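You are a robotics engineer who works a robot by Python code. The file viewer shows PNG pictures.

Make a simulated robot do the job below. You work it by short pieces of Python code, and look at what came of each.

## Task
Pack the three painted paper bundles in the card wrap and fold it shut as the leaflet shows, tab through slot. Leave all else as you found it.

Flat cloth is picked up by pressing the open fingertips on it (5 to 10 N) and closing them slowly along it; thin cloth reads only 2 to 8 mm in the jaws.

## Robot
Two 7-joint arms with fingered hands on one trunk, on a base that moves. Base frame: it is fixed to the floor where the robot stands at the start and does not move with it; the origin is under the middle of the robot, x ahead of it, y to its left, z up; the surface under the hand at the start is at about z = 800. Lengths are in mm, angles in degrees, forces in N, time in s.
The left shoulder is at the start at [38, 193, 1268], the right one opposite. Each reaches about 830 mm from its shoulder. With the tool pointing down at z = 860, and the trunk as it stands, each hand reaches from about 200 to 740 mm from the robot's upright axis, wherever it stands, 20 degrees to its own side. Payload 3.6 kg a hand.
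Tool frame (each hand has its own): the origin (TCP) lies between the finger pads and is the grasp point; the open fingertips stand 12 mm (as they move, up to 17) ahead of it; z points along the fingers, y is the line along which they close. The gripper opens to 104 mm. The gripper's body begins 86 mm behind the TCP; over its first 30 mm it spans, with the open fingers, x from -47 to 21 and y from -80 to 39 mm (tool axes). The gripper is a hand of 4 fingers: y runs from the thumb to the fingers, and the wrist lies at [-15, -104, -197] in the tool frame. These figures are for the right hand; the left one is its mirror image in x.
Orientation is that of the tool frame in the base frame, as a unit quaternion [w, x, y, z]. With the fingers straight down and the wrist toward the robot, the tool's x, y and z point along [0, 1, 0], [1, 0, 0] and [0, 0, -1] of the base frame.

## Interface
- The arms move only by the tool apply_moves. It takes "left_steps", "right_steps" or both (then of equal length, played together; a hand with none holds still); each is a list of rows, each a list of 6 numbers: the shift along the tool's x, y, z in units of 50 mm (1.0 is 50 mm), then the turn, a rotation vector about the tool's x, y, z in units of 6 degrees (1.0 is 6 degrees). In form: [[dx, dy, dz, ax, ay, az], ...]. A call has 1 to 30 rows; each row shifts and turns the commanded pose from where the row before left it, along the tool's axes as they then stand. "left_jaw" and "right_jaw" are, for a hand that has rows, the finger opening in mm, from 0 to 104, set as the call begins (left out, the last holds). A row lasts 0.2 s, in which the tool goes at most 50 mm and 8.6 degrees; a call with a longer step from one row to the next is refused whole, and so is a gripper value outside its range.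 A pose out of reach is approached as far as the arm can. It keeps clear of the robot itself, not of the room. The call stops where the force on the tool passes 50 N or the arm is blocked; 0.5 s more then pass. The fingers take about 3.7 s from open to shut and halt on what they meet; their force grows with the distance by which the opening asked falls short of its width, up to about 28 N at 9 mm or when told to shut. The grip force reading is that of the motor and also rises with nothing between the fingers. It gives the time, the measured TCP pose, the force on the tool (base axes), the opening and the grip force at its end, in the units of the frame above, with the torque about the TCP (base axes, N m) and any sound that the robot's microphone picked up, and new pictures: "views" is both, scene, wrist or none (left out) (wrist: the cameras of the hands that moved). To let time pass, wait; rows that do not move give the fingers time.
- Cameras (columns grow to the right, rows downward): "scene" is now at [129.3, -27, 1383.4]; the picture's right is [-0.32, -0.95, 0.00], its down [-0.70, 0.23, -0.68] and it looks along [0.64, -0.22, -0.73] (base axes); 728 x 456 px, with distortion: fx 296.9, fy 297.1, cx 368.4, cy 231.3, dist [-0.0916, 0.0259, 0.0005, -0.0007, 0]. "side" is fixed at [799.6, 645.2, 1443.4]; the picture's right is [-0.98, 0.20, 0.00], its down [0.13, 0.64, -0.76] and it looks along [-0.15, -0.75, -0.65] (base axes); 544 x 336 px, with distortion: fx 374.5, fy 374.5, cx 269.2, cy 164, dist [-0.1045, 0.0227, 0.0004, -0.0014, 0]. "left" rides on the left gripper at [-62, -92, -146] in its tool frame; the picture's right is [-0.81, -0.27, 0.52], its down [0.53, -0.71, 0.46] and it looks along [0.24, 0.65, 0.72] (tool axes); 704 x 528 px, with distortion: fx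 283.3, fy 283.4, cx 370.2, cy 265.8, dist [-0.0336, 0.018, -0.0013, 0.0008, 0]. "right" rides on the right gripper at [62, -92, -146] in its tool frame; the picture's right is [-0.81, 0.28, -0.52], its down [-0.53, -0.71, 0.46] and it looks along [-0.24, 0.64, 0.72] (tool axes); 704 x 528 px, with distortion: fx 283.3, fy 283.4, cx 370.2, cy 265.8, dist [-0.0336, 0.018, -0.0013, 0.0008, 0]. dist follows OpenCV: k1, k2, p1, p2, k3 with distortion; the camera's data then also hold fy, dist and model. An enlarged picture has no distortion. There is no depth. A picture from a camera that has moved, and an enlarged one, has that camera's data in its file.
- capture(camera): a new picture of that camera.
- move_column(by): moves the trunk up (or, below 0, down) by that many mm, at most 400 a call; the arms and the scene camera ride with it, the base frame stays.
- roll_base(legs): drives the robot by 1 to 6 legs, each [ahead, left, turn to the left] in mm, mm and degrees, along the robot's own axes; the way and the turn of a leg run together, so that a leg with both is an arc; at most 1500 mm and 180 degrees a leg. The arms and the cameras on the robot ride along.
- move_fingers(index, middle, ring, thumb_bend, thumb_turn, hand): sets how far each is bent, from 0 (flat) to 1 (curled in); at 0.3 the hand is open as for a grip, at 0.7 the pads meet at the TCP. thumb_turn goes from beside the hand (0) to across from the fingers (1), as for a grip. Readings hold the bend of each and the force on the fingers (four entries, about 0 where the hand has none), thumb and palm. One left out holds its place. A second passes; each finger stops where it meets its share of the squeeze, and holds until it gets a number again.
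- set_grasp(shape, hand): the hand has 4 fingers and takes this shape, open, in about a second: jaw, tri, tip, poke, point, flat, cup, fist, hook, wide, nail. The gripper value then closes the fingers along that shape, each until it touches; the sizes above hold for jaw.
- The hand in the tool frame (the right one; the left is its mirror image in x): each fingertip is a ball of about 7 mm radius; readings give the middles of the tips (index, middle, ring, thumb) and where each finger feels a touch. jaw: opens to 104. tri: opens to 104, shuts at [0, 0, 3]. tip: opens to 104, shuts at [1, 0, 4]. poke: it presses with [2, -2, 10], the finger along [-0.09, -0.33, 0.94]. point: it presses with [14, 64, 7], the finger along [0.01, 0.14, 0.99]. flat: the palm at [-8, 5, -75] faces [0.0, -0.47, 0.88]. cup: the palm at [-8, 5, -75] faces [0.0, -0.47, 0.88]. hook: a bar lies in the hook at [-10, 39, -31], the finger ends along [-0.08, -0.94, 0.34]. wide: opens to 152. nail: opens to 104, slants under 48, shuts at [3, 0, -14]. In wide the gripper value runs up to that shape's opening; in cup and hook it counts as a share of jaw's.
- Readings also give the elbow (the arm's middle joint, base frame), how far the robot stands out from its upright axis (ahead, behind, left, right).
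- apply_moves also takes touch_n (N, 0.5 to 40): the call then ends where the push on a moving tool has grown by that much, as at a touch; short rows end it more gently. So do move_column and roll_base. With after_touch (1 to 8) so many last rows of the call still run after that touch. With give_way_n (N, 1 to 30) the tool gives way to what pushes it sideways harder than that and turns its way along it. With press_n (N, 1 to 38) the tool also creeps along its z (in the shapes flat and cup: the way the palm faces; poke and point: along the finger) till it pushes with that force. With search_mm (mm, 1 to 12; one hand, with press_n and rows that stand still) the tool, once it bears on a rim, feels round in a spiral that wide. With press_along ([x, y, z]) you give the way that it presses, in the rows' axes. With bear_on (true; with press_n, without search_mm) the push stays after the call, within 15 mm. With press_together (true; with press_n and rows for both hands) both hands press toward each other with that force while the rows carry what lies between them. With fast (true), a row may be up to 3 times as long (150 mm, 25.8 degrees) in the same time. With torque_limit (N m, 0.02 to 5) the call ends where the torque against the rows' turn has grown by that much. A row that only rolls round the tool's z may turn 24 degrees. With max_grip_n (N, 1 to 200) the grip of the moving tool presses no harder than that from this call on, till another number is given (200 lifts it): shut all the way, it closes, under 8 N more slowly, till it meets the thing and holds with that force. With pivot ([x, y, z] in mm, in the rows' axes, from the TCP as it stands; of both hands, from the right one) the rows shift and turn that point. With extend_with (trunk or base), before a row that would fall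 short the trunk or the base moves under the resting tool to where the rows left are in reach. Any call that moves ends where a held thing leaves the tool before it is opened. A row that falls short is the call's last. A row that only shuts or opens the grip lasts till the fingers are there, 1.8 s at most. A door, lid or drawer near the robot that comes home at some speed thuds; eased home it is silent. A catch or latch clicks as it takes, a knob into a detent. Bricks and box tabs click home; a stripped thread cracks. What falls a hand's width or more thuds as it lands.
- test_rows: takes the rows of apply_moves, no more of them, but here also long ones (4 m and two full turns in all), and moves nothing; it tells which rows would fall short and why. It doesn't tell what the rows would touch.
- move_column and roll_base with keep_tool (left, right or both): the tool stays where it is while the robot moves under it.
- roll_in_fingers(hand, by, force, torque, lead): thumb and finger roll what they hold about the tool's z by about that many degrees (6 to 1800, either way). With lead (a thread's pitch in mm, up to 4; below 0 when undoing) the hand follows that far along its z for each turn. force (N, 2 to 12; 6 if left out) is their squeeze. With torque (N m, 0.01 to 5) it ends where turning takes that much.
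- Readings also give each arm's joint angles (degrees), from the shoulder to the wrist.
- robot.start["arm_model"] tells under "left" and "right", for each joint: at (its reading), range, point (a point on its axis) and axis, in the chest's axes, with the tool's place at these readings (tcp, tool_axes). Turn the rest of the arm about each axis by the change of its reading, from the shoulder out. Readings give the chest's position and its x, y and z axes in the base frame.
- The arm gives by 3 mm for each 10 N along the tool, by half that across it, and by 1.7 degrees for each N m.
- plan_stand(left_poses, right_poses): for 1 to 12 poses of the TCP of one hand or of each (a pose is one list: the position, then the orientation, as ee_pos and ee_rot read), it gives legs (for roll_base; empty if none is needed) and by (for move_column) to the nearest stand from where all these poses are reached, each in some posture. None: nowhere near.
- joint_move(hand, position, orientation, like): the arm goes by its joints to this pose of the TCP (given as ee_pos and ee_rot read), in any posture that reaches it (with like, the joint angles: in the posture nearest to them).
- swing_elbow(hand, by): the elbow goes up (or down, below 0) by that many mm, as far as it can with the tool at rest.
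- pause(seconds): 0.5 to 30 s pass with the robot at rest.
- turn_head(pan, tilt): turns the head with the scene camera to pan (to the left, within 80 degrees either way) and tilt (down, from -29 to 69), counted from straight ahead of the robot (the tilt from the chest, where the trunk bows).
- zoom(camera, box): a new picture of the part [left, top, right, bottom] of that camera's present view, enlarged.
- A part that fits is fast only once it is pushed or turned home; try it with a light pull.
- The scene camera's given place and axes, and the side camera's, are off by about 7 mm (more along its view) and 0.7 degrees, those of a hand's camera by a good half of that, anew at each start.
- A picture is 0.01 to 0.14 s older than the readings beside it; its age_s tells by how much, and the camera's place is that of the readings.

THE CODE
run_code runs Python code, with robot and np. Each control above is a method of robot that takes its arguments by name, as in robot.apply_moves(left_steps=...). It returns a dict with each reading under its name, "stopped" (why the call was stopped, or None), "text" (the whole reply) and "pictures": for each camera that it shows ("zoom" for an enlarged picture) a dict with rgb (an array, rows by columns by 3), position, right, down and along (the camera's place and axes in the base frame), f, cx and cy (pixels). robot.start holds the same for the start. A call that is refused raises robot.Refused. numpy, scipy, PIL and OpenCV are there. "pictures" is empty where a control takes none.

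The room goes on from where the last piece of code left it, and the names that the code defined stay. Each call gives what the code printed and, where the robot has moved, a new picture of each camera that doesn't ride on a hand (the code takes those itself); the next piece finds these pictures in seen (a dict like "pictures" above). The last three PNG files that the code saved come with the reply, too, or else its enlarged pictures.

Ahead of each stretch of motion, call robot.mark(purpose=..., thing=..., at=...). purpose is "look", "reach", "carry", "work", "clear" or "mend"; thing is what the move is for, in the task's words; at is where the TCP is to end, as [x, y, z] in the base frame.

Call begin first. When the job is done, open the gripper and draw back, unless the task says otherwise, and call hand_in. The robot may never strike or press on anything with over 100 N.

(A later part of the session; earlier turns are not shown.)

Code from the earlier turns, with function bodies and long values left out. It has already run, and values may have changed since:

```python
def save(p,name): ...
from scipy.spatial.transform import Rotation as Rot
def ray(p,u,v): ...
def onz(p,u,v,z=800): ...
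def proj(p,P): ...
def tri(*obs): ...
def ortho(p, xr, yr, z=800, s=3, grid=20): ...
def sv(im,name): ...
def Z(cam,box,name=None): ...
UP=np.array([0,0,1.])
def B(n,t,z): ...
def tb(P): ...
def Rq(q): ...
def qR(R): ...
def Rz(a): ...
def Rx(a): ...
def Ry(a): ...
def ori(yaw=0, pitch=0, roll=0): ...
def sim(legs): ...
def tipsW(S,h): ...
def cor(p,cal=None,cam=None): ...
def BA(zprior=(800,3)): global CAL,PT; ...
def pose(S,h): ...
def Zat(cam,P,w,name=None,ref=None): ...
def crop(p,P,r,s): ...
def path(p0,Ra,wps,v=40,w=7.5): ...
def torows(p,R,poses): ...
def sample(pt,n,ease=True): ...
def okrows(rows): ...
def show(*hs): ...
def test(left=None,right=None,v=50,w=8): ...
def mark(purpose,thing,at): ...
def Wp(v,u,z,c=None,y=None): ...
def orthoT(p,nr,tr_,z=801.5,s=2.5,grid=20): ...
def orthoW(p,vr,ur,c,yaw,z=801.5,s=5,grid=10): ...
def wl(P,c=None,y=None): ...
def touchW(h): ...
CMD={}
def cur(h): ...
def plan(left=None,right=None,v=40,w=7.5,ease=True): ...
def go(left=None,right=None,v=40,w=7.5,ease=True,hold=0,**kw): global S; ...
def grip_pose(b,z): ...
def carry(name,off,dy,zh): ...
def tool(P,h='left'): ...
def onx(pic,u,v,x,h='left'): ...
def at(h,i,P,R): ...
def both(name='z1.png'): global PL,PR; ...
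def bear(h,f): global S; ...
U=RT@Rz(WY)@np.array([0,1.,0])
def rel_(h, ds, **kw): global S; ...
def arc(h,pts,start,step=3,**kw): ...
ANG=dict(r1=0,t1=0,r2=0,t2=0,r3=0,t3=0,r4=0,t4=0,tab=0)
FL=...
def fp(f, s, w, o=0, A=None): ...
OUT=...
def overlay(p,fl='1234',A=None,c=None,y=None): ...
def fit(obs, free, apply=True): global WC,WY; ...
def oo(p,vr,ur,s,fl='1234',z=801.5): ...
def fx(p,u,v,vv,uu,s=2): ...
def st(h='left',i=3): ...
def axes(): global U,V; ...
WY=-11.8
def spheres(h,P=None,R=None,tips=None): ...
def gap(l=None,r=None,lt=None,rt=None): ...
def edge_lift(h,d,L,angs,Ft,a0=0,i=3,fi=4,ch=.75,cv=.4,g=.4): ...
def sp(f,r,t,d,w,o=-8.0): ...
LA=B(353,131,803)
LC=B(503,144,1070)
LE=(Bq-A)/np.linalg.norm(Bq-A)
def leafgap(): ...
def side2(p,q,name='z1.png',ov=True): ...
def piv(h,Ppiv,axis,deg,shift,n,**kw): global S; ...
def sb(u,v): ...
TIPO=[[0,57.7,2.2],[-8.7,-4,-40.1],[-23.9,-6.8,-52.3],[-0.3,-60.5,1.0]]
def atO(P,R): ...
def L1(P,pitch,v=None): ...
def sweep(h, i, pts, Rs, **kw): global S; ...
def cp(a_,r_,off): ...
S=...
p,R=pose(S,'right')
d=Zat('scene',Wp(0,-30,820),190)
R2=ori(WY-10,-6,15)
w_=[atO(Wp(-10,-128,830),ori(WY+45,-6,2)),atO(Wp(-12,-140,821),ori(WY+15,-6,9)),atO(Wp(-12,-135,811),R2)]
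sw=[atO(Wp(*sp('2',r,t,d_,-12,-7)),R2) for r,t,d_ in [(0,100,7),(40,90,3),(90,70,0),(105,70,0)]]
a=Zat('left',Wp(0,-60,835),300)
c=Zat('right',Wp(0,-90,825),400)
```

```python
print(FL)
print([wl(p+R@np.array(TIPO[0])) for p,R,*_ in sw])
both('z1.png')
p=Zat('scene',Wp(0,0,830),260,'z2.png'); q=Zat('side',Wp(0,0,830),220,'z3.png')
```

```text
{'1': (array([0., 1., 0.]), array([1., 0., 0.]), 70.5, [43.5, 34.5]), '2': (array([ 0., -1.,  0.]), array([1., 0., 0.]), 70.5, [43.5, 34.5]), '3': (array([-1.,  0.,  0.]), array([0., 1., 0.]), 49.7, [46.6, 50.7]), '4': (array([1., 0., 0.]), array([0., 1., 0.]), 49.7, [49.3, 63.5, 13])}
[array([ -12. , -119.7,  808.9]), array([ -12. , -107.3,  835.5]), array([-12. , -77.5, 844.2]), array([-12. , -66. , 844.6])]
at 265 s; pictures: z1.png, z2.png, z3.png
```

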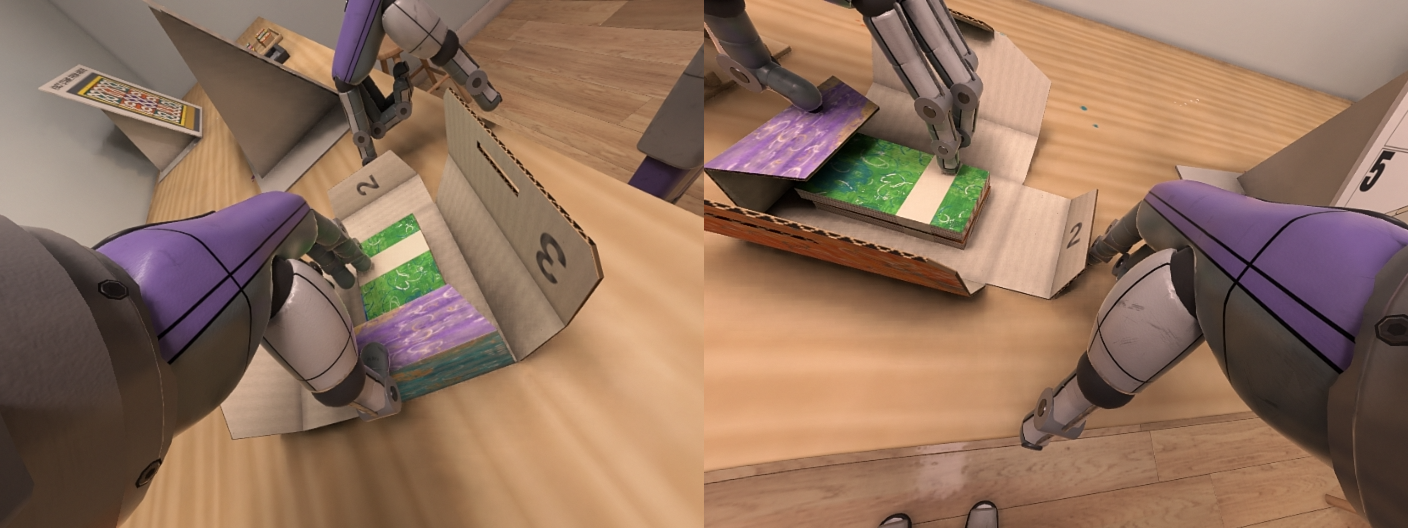

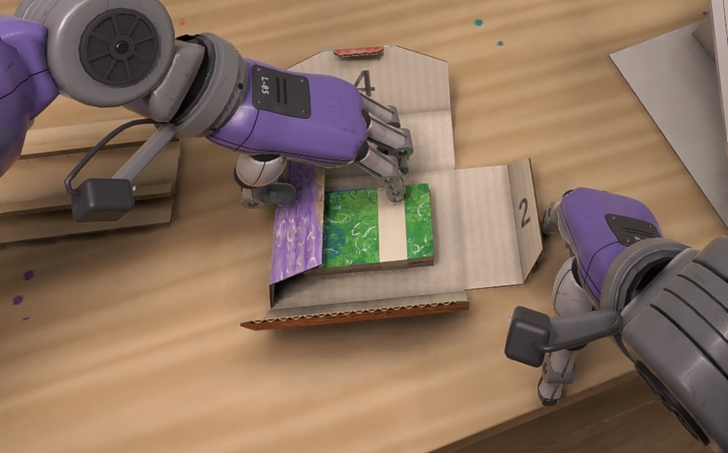

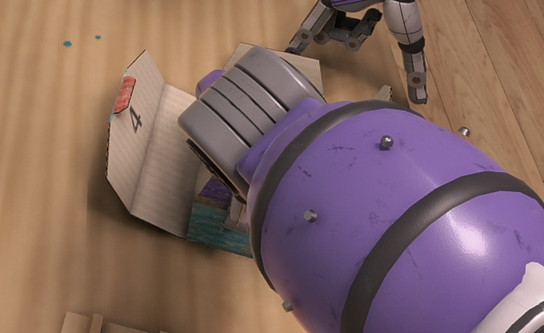

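```python
axes()
pL,RL=pose(S,'left')
mark('work','card wrap (hold it down)',pL)
piv('left',Wp(15,60,846),-RL[:,0],-1.3,[0,0,0],2)
st('left',0); st('left',3)
bear('left',10)
st('left',0); st('left',3)
print([l for l in S['text'].split('\n') if 'press' in l])
```

```text
ball [ 16.1 -21.3 833.1] f [9.2, 0.0, 0.1, 0.0, 1.6, 0.1] F [ 0.3 -0.7 10.7] touch [[12.2, -25.2, 827.9], [12.2, 58.3, 846.5]] tip [-5.7, 51.7, 3.0] 
ball [ 12.2  57.7 854. ] f [9.2, 0.0, 0.1, 0.0, 1.6, 0.1] F [ 0.3 -0.7 10.7] touch [[12.2, -25.2, 827.9], [12.2, 58.3, 846.5]] tip [-1.0, -27.9, -15.2] 
ball [ 15.1 -15.5 831.2] f [9.8, 0.0, 0.0, 0.1, 1.6, 0.0] F [ 0.6  0.7 11.4] touch [[11.7, -21.3, 823.8], [8.1, 54.2, 844.4]] tip [-6.3, 46.5, 3.8] 
ball [ 12.2  58.4 852.5] f [9.8, 0.0, 0.0, 0.1, 1.6, 0.0] F [ 0.6  0.7 11.4] touch [[11.7, -21.3, 823.8], [8.1, 54.2, 844.4]] tip [-1.0, -27.9, -15.2] 
['left_still pressing with: 10']
at 267 s; pictures: scene, side
```

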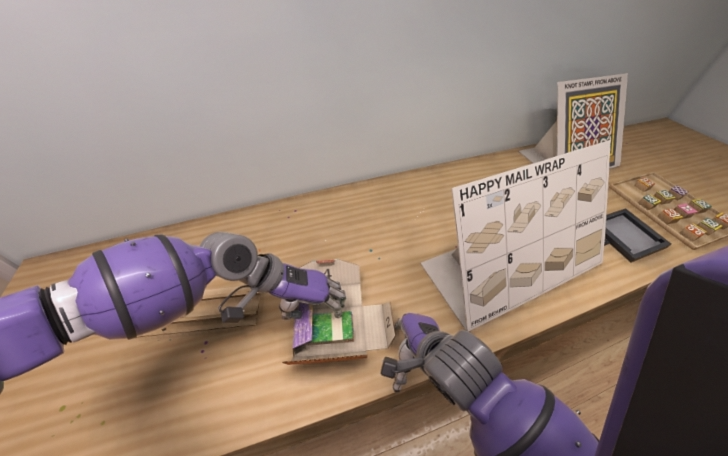

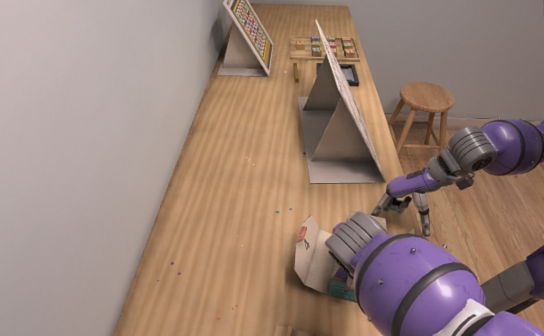

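```python
CMD.pop('right',None)
mark('work','side flap 2 of the card wrap',sw[-1][0])
go(right=[atO(Wp(-11,-128,809.2),R2),atO(Wp(-11,-121,809),R2)],v=4,ease=False)
st('right',0); st('left',0)
p=Zat('right',Wp(0,-100,815),260,'z1.png')
```

```text
ball [ -11.3 -120.3  809.5] f [0.6, 0.0, 0.0, 0.0, 0.0, 0.0] F [ 0.9 -1.1 -0.2] touch [[-15.6, -113.2, 828.9]] tip [-0.5, 58.7, 1.9] 
ball [ 15.7 -18.3 830. ] f [9.6, 0.0, 0.0, 0.0, 0.6, 0.0] F [ 0.7 -2.  10.6] touch [[11.9, -24.0, 824.1], [8.3, 53.0, 844.7]] tip [-5.5, 48.9, 5.2]
at 269 s; pictures: scene, side, z1.png
```

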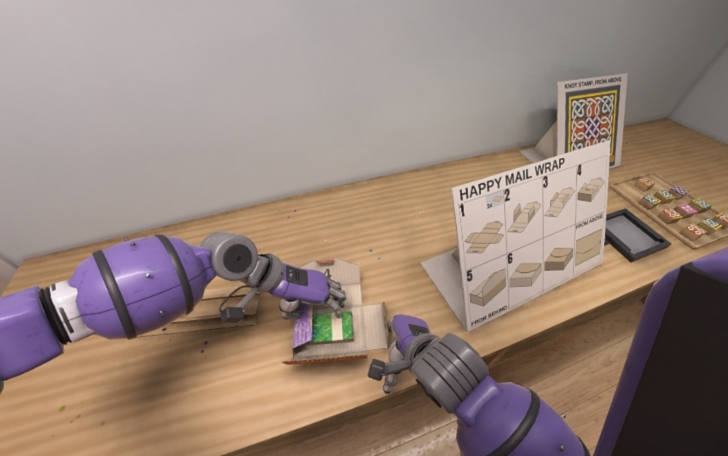

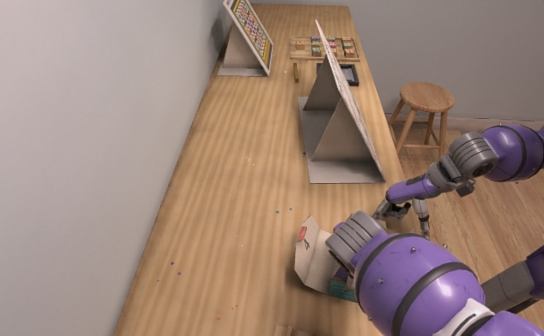

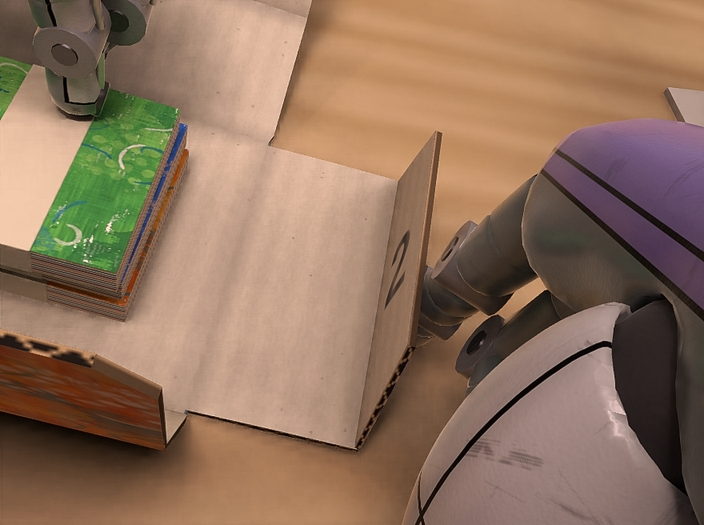

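```python
print(leafgap())
for rl in (25,32):
  for yw in (-10,0,10):
    R_=ori(WY+yw,-6,rl)
    print(rl,yw); test(right=[atO(Wp(-11,-119,808.6),R_),atO(Wp(-12,-107,835.5),R_),atO(Wp(-12,-77.5,844),R2)])
    p,R=atO(Wp(-11,-119,808.6),R_); C_,r_,n_=spheres('right',p,R)
    G=np.array([LA+(LC-LA)*a+LE*b for a in np.linspace(0,1,30) for b in np.linspace(0,430,30)])
    D=np.linalg.norm(np.array(C_)[:,None]-G[None],axis=2).min(1)-np.array(r_); print('leaf',round(D.min()),n_[D.argmin()],'low',(C_[:,2]-r_).min(), 'wrist',tb(p+R@np.array([-15,-104,-197.])))
q=Zat('left',Wp(0,-110,815),160,'z1.png')
q2=Zat('scene',Wp(0,-110,815),110,'z2.png')
```

```text
(99, 'palm')
25 -10
every row is in reach
right fingertips at the last pose, as now bent (base frame): [[491.0, 202.0, 844.0], [433.0, 221.0, 896.0], [419.0, 210.0, 899.0], [398.0, 276.0, 858.0]]
leaf 90 palm low 801.5557228608357 wrist [242.9 248.3 998.7]
25 0
every row is in reach
right fingertips at the last pose, as now bent (base frame): [[491.0, 202.0, 845.0], [433.0, 221.0, 896.0], [419.0, 210.0, 900.0], [399.0, 276.0, 858.0]]
leaf 80 palm low 801.5557228608357 wrist [251.1 219.3 998.7]
25 10
every row is in reach
right fingertips at the last pose, as now bent (base frame): [[491.0, 202.0, 844.0], [433.0, 221.0, 895.0], [419.0, 210.0, 899.0], [399.0, 276.0, 858.0]]
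leaf 69 palm low 801.5557228608357 wrist [264.2 192.2 998.7]
32 -10
every row is in reach
right fingertips at the last pose, as now bent (base frame): [[491.0, 202.0, 844.0], [433.0, 221.0, 896.0], [419.0, 210.0, 899.0], [399.0, 276.0, 858.0]]
leaf 84 palm low 801.4849841011894 wrist [233.4 230.1 985.6]
32 0
every row is in reach
right fingertips at the last pose, as now bent (base frame): [[491.0, 202.0, 844.0], [433.0, 221.0, 895.0], [419.0, 210.0, 899.0], [399.0, 276.0, 858.0]]
leaf 74 palm low 801.4849841011894 wrist [245.  199.8 985.6]
32 10
every row is in reach
right fingertips at the last pose, as now bent (base frame): [[491.0, 202.0, 844.0], [433.0, 221.0, 896.0], [419.0, 210.0, 899.0], [399.0, 276.0, 858.0]]
leaf 61 palm low 801.4849841011894 wrist [261.6 171.8 985.6]
at 269 s; pictures: scene, side, z1.png, z2.png
```

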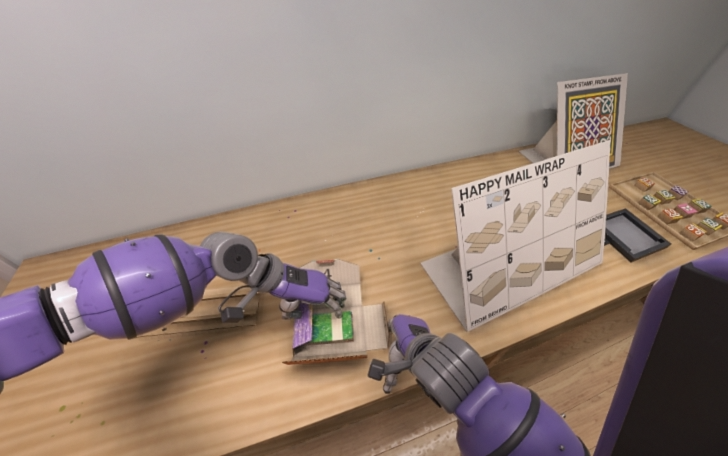

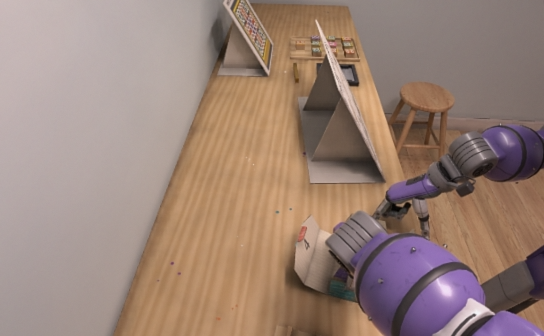

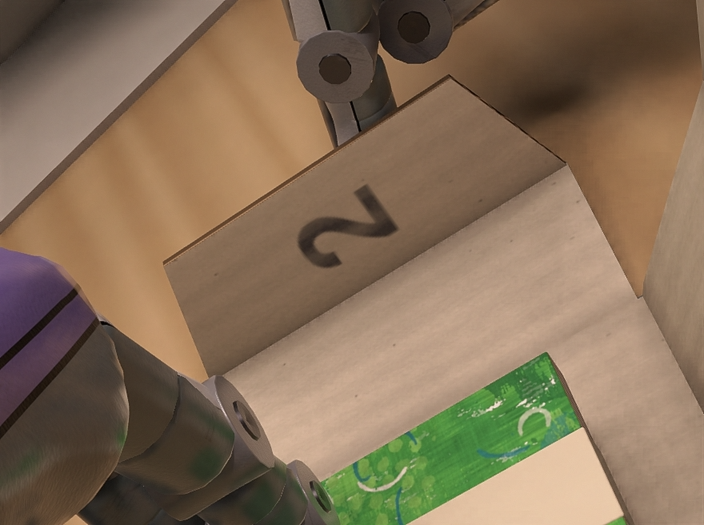

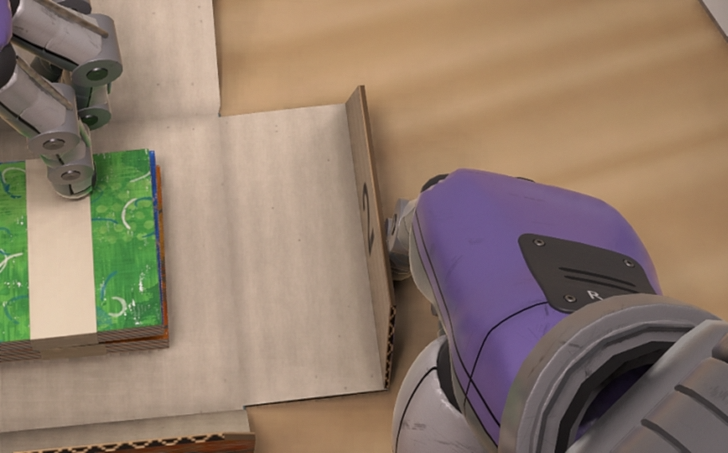

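```python
R2b=ori(WY-10,-6,30)
go(right=[atO(Wp(-11,-118.5,808.3),R2b)],v=4,w=5,ease=False)
st('right',0); st('left',0)
p=Zat('right',Wp(0,-100,815),260,'z1.png')
```

```text
ball [ -11.  -118.   809.9] f [1.6, 0.1, 0.1, 0.0, 0.0, 0.1] F [ 0.5 -1.5 -0.7] touch [[-11.1, -112.3, 809.9]] tip [0.6, 58.0, 0.8] 
ball [ 16.7 -20.3 831.9] f [9.3, 0.0, 0.1, 0.0, 0.8, 0.0] F [-0.6 -2.3 10.7] touch [[13.3, -25.0, 825.7], [9.7, 52.5, 844.3]] tip [-5.0, 49.6, 3.9]
at 270 s; pictures: scene, side, z1.png
```

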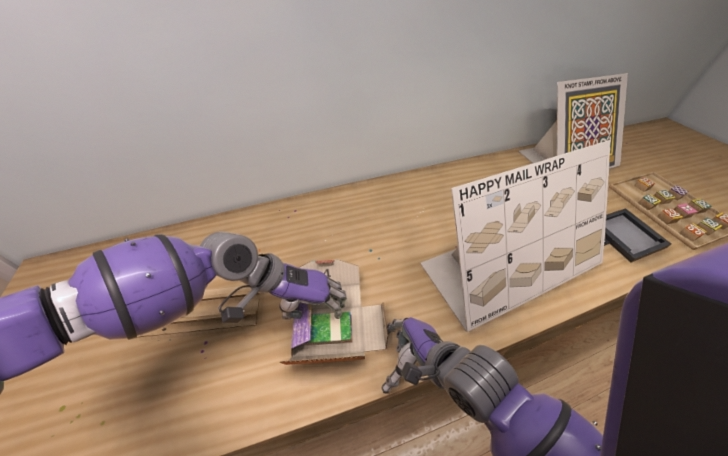

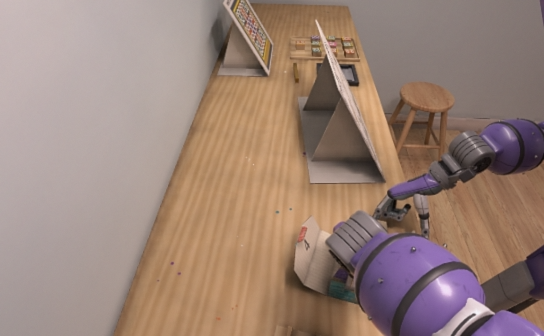

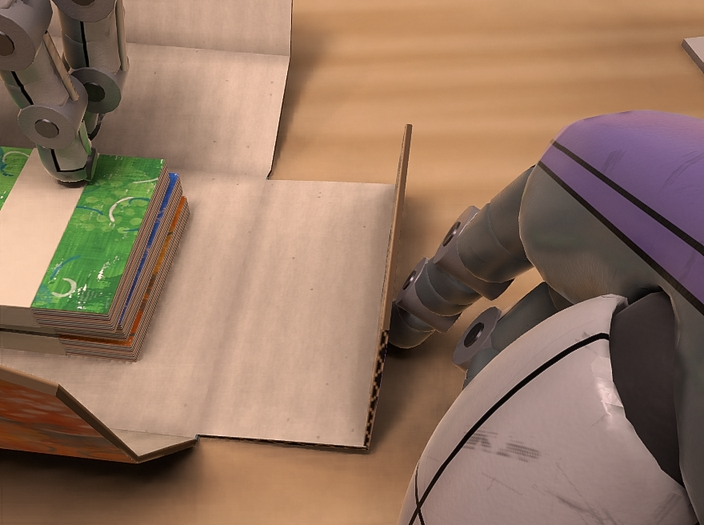

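```python
p=Zat('right',Wp(0,-100,815),260); q=Zat('scene',Wp(0,-95,815),110)
ANG['t2']=95
side2(p,q,'z1.png',True); side2(p,q,'z2.png',False)
```

```text
at 273 s; pictures: z1.png, z2.png
```

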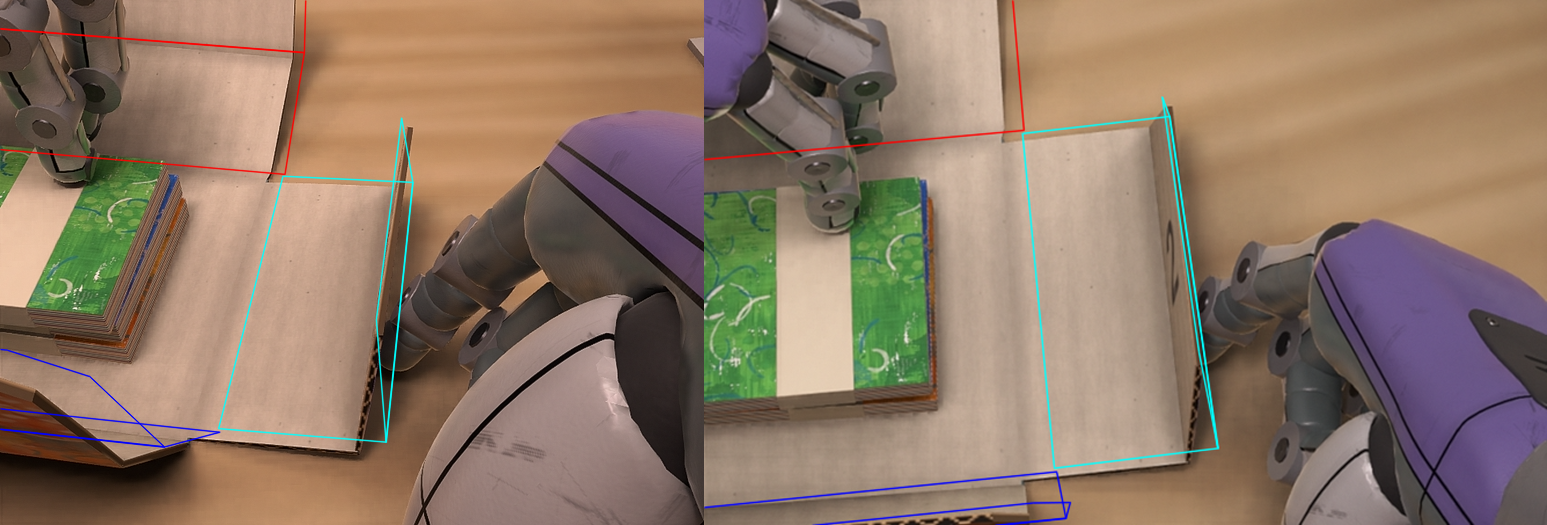

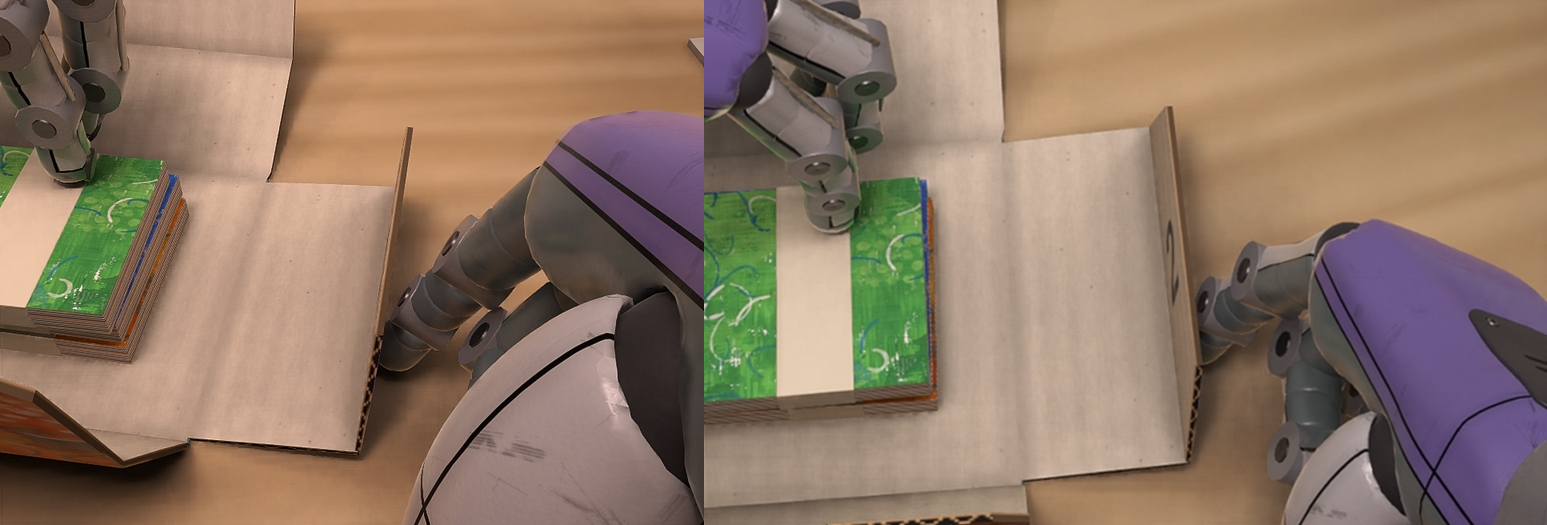

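```python
print(OUT['2'])
k=p['rgb'].shape[0]/q['rgb'].shape[0]; W0=p['rgb'].shape[1]
Q=lambda x,y:(q,(x-W0)/k,y/k)
hw=48.5
fit([(p,269,181,'2',0,hw),(p,190,440,'2',0,-hw),(p,392,187,'2',43.5,hw),(p,357,453,'2',43.5,-hw),(p,409,128,'2',78,hw),(p,379,335,'2',78,-hw),
 (*Q(1003,142),'2',0,hw),(*Q(1025,481),'2',0,-hw),(*Q(1149,127),'2',43.5,hw),(*Q(1187,464),'2',43.5,-hw),(*Q(1168,107),'2',78,hw),(*Q(1198,367),'2',78,-hw)],['r2','t2','pose'])
axes(); st('right',0); st('left',0); st('left',3)
side2(p,q,'z1.png',True)
```

```text
[[(0, -48.7), (43.5, -48.7), (43.5, 48.7), (0, 48.7)], [(43.5, -48.7), (78, -36.5), (78, 36.5), (43.5, 48.7)]]
{'r2': -1.1, 't2': 86.2} [452.6 400.3] -14.35 res mm [ 2.1  2.8  1.6  0.7  6.8  9.4  0.7  1.7  0.7  1.3 10.7 11.1]
ball [  -9.  -124.8  809.9] f [1.6, 0.1, 0.1, 0.0, 0.0, 0.1] F [ 0.5 -1.5 -0.7] touch [[-9.1, -119.0, 809.9]] tip [0.6, 58.0, 0.8] 
ball [ 17.6 -26.7 831.9] f [9.3, 0.0, 0.1, 0.0, 0.8, 0.0] F [-0.6 -2.3 10.7] touch [[14.2, -31.5, 825.7], [9.7, 46.0, 844.3]] tip [-5.0, 49.6, 3.9] 
ball [ 12.8  50.1 853.5] f [9.3, 0.0, 0.1, 0.0, 0.8, 0.0] F [-0.6 -2.3 10.7] touch [[14.2, -31.5, 825.7], [9.7, 46.0, 844.3]] tip [-1.0, -27.9, -15.2]
at 273 s; pictures: z1.png
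```

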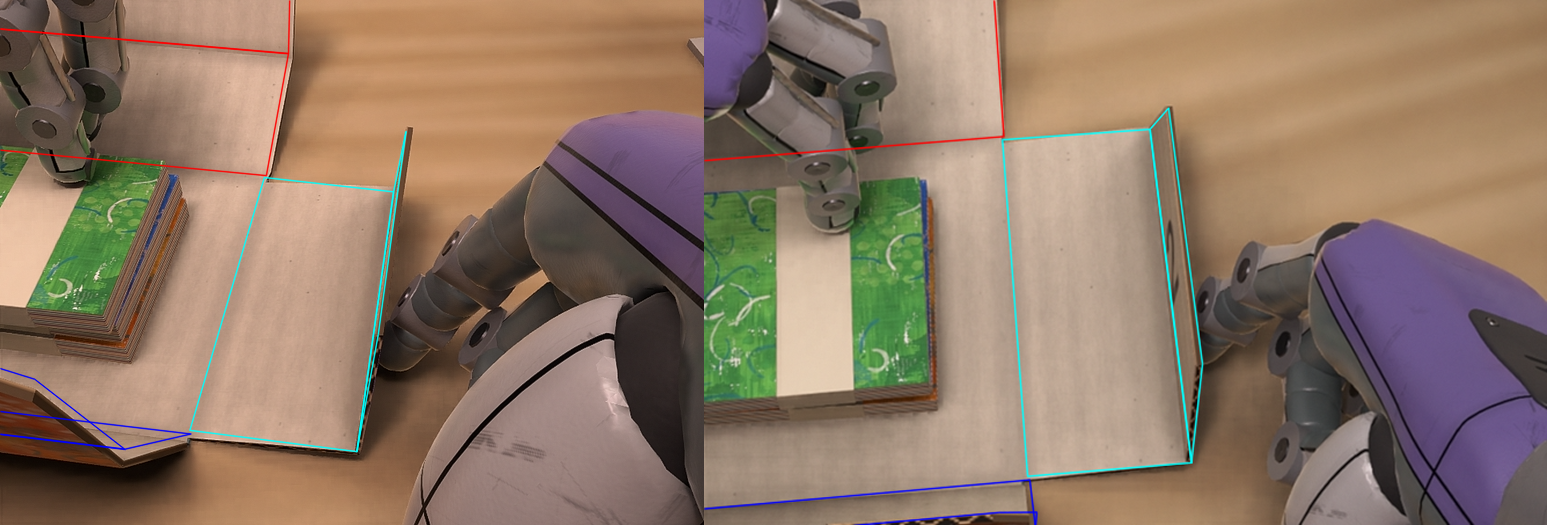

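```python
hw=49.2
fit([(p,269,181,'2',0,hw),(p,190,440,'2',0,-hw),(p,392,187,'2',43.5,hw),(p,357,453,'2',43.5,-hw),(p,409,128,'2',78,36.5),(p,379,335,'2',78,-36.5),
 (*Q(1003,142),'2',0,hw),(*Q(1025,481),'2',0,-hw),(*Q(1149,127),'2',43.5,hw),(*Q(1187,464),'2',43.5,-hw),(*Q(1168,107),'2',78,36.5),(*Q(1198,367),'2',78,-36.5)],['r2','t2','pose'])
axes(); st('right',0); st('left',0); st('left',3)
p=Zat('left',Wp(-20,50,830),330); q=Zat('scene',Wp(0,30,830),150); side2(p,q,'z1.png',True)
```

```text
{'r2': 2.1, 't2': 83.2} [451.9 400.5] -14.68 res mm [1.8 1.4 0.8 0.6 0.9 0.9 0.2 0.6 0.7 1.4 0.6 1.2]
ball [  -7.5 -124.8  809.9] f [1.6, 0.1, 0.1, 0.0, 0.0, 0.1] F [ 0.5 -1.5 -0.7] touch [[-7.7, -119.1, 809.9]] tip [0.6, 58.0, 0.8] 
ball [ 18.5 -26.5 831.9] f [9.3, 0.0, 0.1, 0.0, 0.8, 0.0] F [-0.5 -2.3 10.7] touch [[15.2, -31.4, 825.7], [10.2, 46.1, 844.3]] tip [-5.0, 49.6, 3.9] 
ball [ 13.3  50.2 853.5] f [9.3, 0.0, 0.1, 0.0, 0.8, 0.0] F [-0.5 -2.3 10.7] touch [[15.2, -31.4, 825.7], [10.2, 46.1, 844.3]] tip [-1.0, -27.9, -15.2]
at 275 s; pictures: z1.png
```

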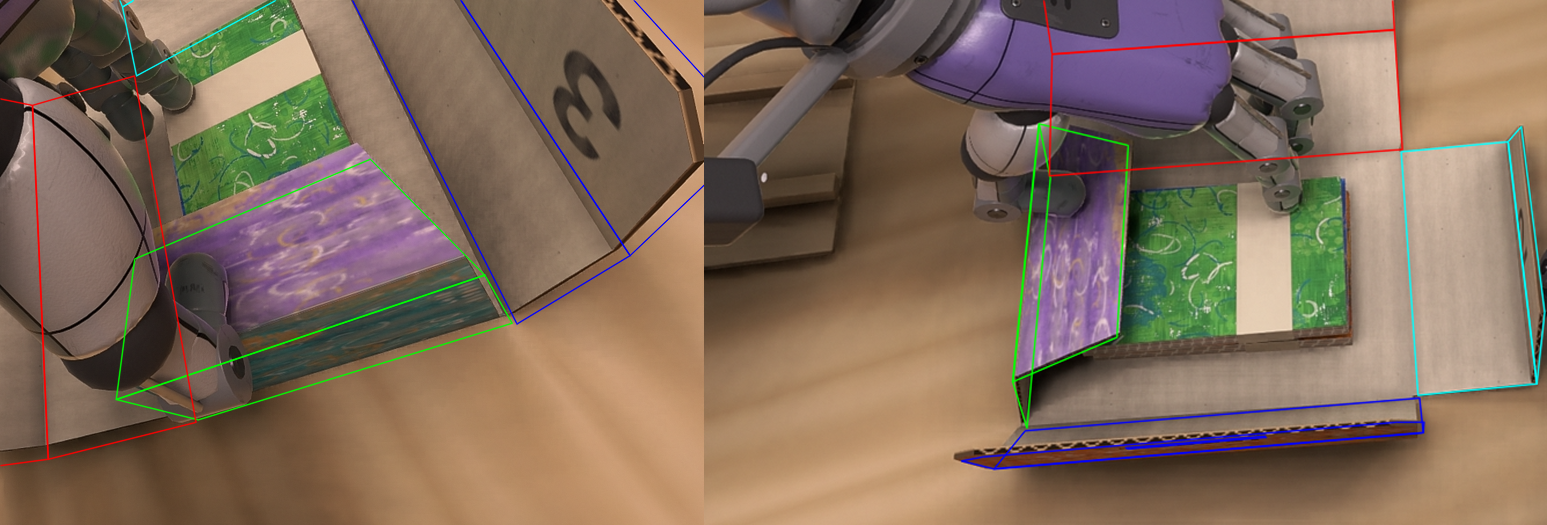

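```python
mark('work','side flap 2 of the card wrap',atO(Wp(-8,-64,853),R2)[0])
pts=[sp('2',2,83,8,-8),sp('2',4,92,7.5,-8,-7),sp('2',12,92,6.7,-8,-6.5),sp('2',24,92,5.2,-8,-6.5)]
print(np.round(pts,1))
arc('right',pts[1:],pts[0],step=3)
st('right',0); st('left',0)
ANG.update(r2=24,t2=88)
p=Zat('right',Wp(0,-95,825),260); q=Zat('scene',Wp(0,-90,820),110); side2(p,q,'z1.png',True)
```

```text
[[  -8.  -122.6  809.5]
 [  -8.  -120.1  812. ]
 [  -8.  -117.7  817.9]
 [  -8.  -113.8  826. ]]
ball [ -15.9 -114.   823.8] f [3.9, 0.0, 0.0, 0.0, 0.0, 0.0] F [-2.2 -3.4  0.1] touch [[-15.2, -109.2, 823.2]] tip [0.1, 48.7, 4.4] 
ball [ 17.7 -24.3 831.5] f [10.2, 0.1, 0.0, 0.1, 0.7, 0.0] F [-0.4  0.9  9.7] touch [[14.4, -29.2, 826.7], [10.9, 48.0, 845.4]] tip [-6.1, 48.9, 4.4]
at 278 s; pictures: scene, side, z1.png
```

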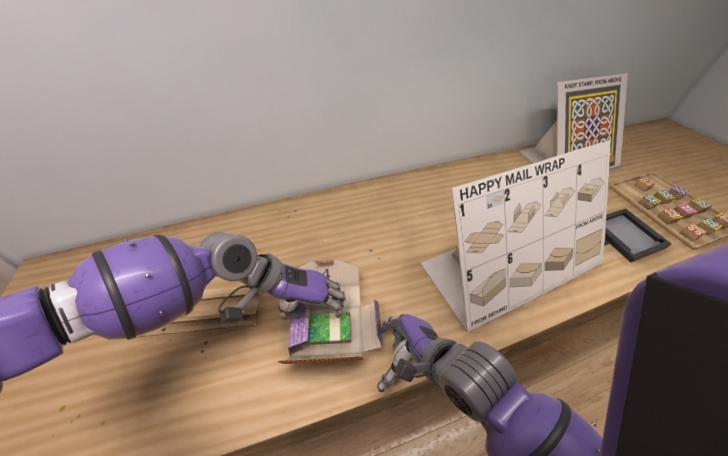

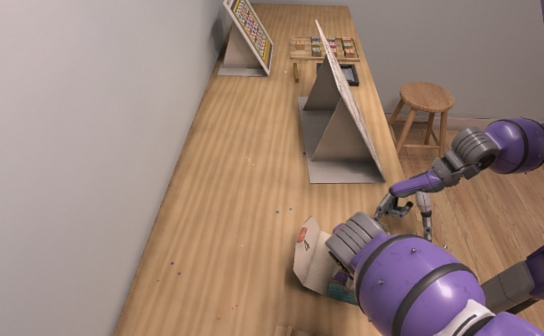

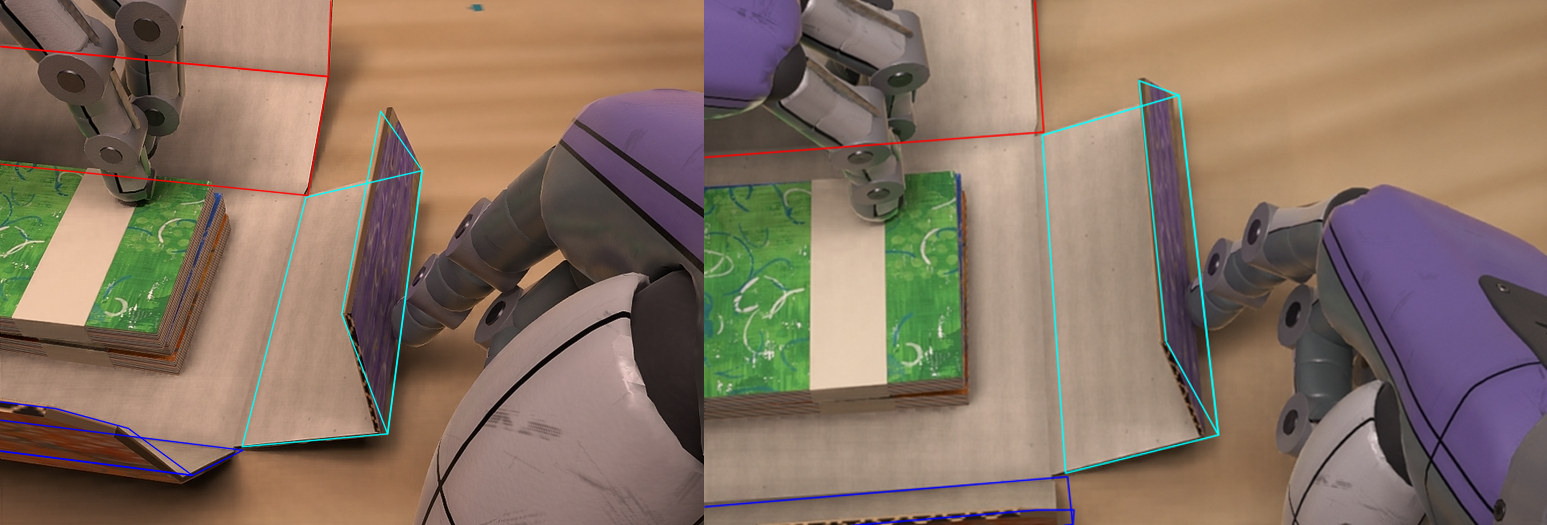

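```python
Rs=[R2b,ori(WY-12,-6,24),ori(WY-14,-6,17)]
pts=[sp('2',25,88,3,-16,-6.5),sp('2',40,88,2.5,-16,-7),sp('2',56,88,2,-16,-7.3)]
print(gap(r=at('right',0,Wp(-16,-66,853),ori(WY-14,-6,5))))
sweep('right',0,pts,Rs,v=4)
st('right',0); st('left',0)
ANG.update(r2=56,t2=85)
p=Zat('right',Wp(0,-85,830),280); q=Zat('scene',Wp(0,-80,830),120); side2(p,q,'z1.png',True)
```

```text
(32.3, 'f0', 'f0')
ball [-16.5 -93.6 843.9] f [1.2, 0.0, 0.0, 0.0, 0.1, 0.0] F [ 0.9 -1.6  0.1] touch [[-16.9, -89.2, 840.4]] tip [1.9, 49.4, 5.1] 
ball [ 17.8 -24.  831.2] f [9.9, 0.0, 0.0, 0.0, 0.8, 0.1] F [-0.   0.7 10.4] touch [[14.0, -29.1, 825.4], [13.1, 50.6, 845.8]] tip [-6.1, 48.9, 4.4]
at 283 s; pictures: scene, side, z1.png
```

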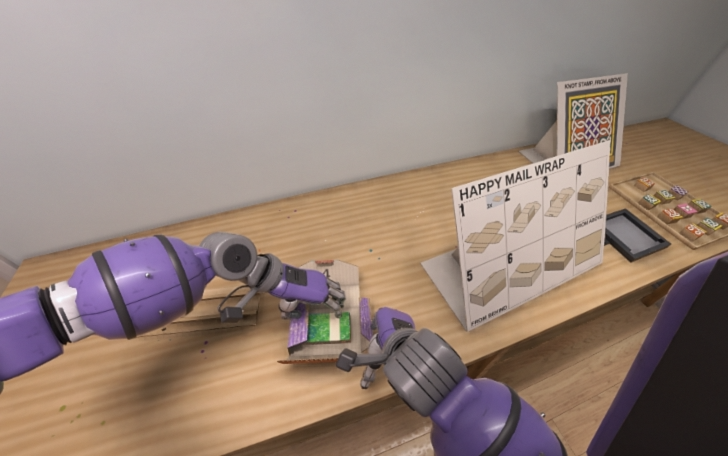

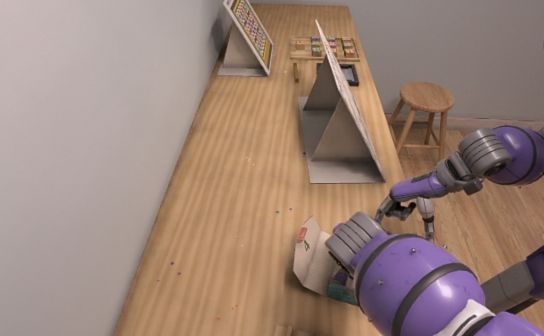

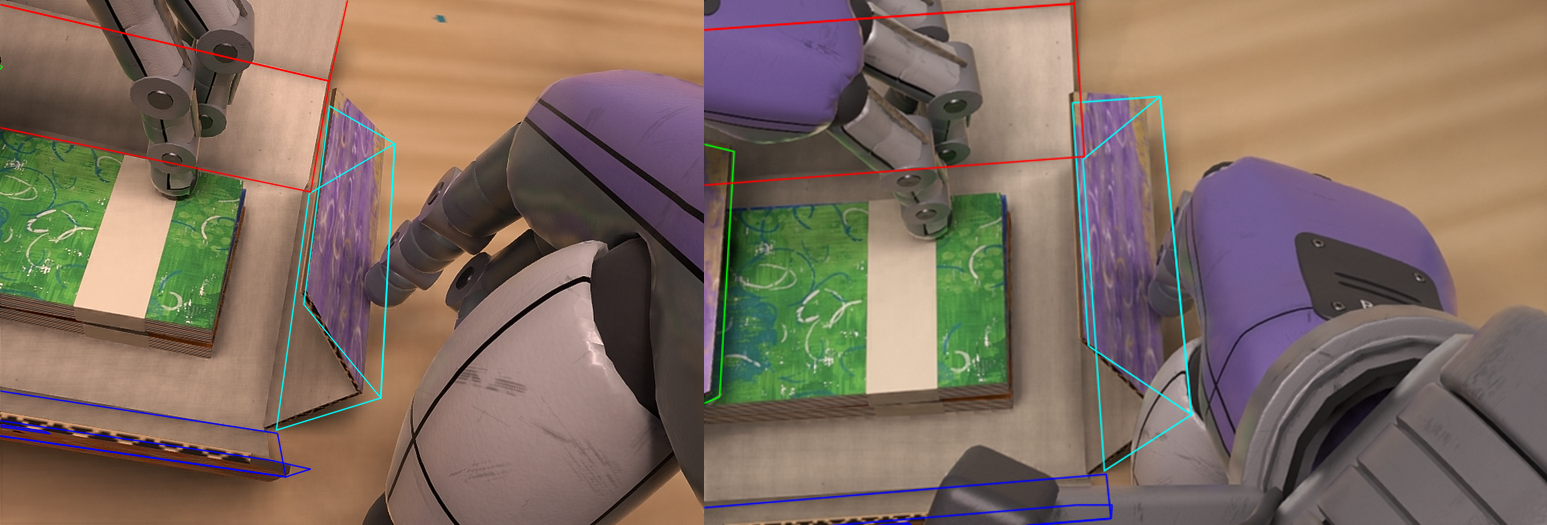

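```python
k=p['rgb'].shape[0]/q['rgb'].shape[0]; W0=p['rgb'].shape[1]
Q=lambda x,y:(q,(x-W0)/k,y/k)
fit([(p,309,191,'2',0,hw),(p,265,428,'2',0,-hw),(p,361,392,'2',43.5,-hw),(p,334,88,'2',78,36.5),(p,306,291,'2',78,-36.5),
 (*Q(1089,473),'2',0,-hw),(*Q(1088,94),'2',78,36.5),(*Q(1085,339),'2',78,-36.5)],['r2','t2','pose'])
axes(); st('right',0)
r0=ANG['r2']; b0=wl(tipsW(S,'right')[0]); cn=lambda r:sp('2',r,70,0,b0[0],0)
off=b0-cn(r0); print(off)
rot2=lambda o,a:np.array([o[0],o[1]*np.cos(np.radians(a))+o[2]*np.sin(np.radians(a)),-o[1]*np.sin(np.radians(a))+o[2]*np.cos(np.radians(a))])
pts=[b0,cn((r0+88)/2)+rot2(off,5),cn(88)+rot2(off,10)]
print(np.round(pts,1))
Rs=[pose(S,'right')[1],ori(WY-13,-6,12),ori(WY-13,-6,7)]
print(gap(r=at('right',0,Wp(*pts[-1]),Rs[-1])))
sweep('right',0,pts,Rs,v=4)
st('right',0); st('left',0)
ANG.update(r2=88,t2=70)
p=Zat('right',Wp(0,-60,835),330); q=Zat('scene',Wp(0,-30,830),150); side2(p,q,'z1.png',True)
```

```text
{'r2': 58.9, 't2': 71.0} [455.2 401.6] -16.9 res mm [0.3 0.5 1.1 2.3 0.2 0.5 2.7 1. ]
ball [-15.8 -96.2 843.9] f [1.2, 0.0, 0.0, 0.0, 0.1, 0.0] F [ 1.  -1.5  0.1] touch [[-16.3, -91.8, 840.4]] tip [1.9, 49.4, 5.1] 
[ 0.  -3.3  5.9]
[[-15.8 -96.2 843.9]
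 [-15.8 -85.7 848.6]
 [-15.8 -74.3 850.6]]
(38.8, 'f0', 'f0')
ball [-16.9 -74.7 851.2] f [3.7, 0.1, 0.0, 0.0, 0.0, 0.0] F [ 0.2 -1.8  3.6] touch [[-14.0, -71.1, 845.0]] tip [-0.2, 48.0, 4.7] 
ball [ 14.2 -24.4 832.4] f [8.4, 0.6, 0.0, 0.1, 0.8, 0.0] F [-0.1  3.1  9.2] touch [[11.7, -29.5, 826.9], [33.5, -39.5, 860.3], [7.5, 51.2, 846.4]] tip [-6.1, 48.9, 4.4]
at 288 s; pictures: scene, side, z1.png
```

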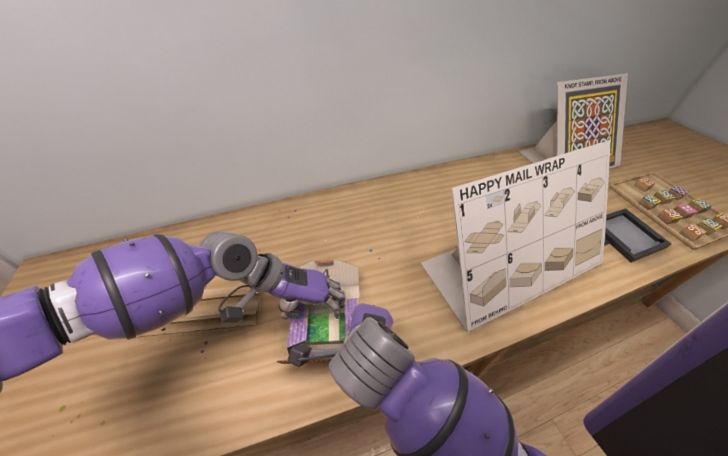

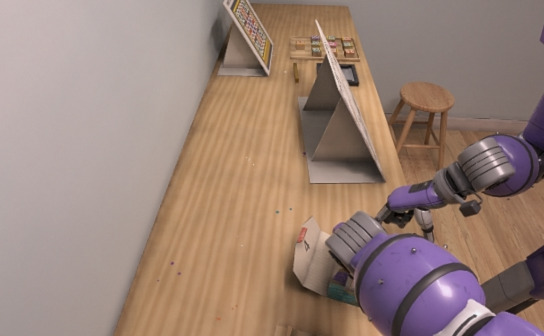

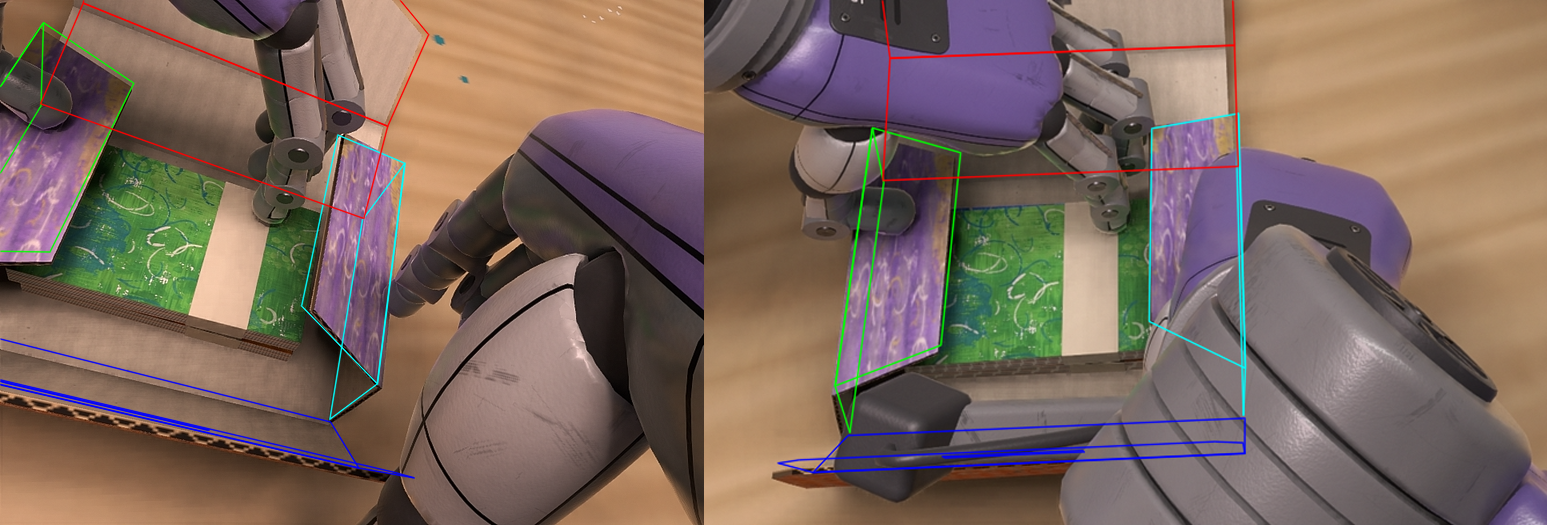

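```python
pL,RL=pose(S,'left'); PV=Wp(11,58,846)
Qm=Rot.from_rotvec(-RL[:,0]*np.radians(25)).as_matrix()
test(left=[(PV+Qm@(pL-PV),Qm@RL)])
mark('reach','side flap 2 of the card wrap (hold it with the left fingers)',pL+UP*3)
piv('left',PV,-RL[:,0],10,UP*2.5,3)
st('left',0); st('left',3); st('right',0)
p=Zat('right',Wp(10,45,845),260,'z1.png')
```

```text
every row is in reach
left fingertips at the last pose, as now bent (base frame): [[544.0, 243.0, 861.0], [562.0, 238.0, 862.0], [577.0, 232.0, 865.0], [579.0, 313.0, 851.0]]
ball [ 12.5 -22.9 833.7] f [0.0, 0.0, 0.0, 0.0, 1.6, 0.1] F [ 0.1 -0.2  1.3] touch [[3.0, 55.2, 842.3]] tip [-7.1, 47.0, 4.5] stopped in row 2 (left hand): the held thing left the tool; the commanded pose is now the measured one
ball [  6.1  52.7 850.6] f [0.0, 0.0, 0.0, 0.0, 1.6, 0.1] F [ 0.1 -0.2  1.3] touch [[3.0, 55.2, 842.3]] tip [-1.0, -27.9, -15.2] stopped in row 2 (left hand): the held thing left the tool; the commanded pose is now the measured one
ball [-14.4 -73.6 852. ] f [1.0, 0.1, 0.1, 0.0, 0.0, 0.0] F [ 0.6 -0.6  0.7] touch [[-13.2, -71.5, 845.9]] tip [1.2, 50.1, 3.5] stopped in row 2 (left hand): the held thing left the tool; the commanded pose is now the measured one
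at 291 s; pictures: scene, side, z1.png
```

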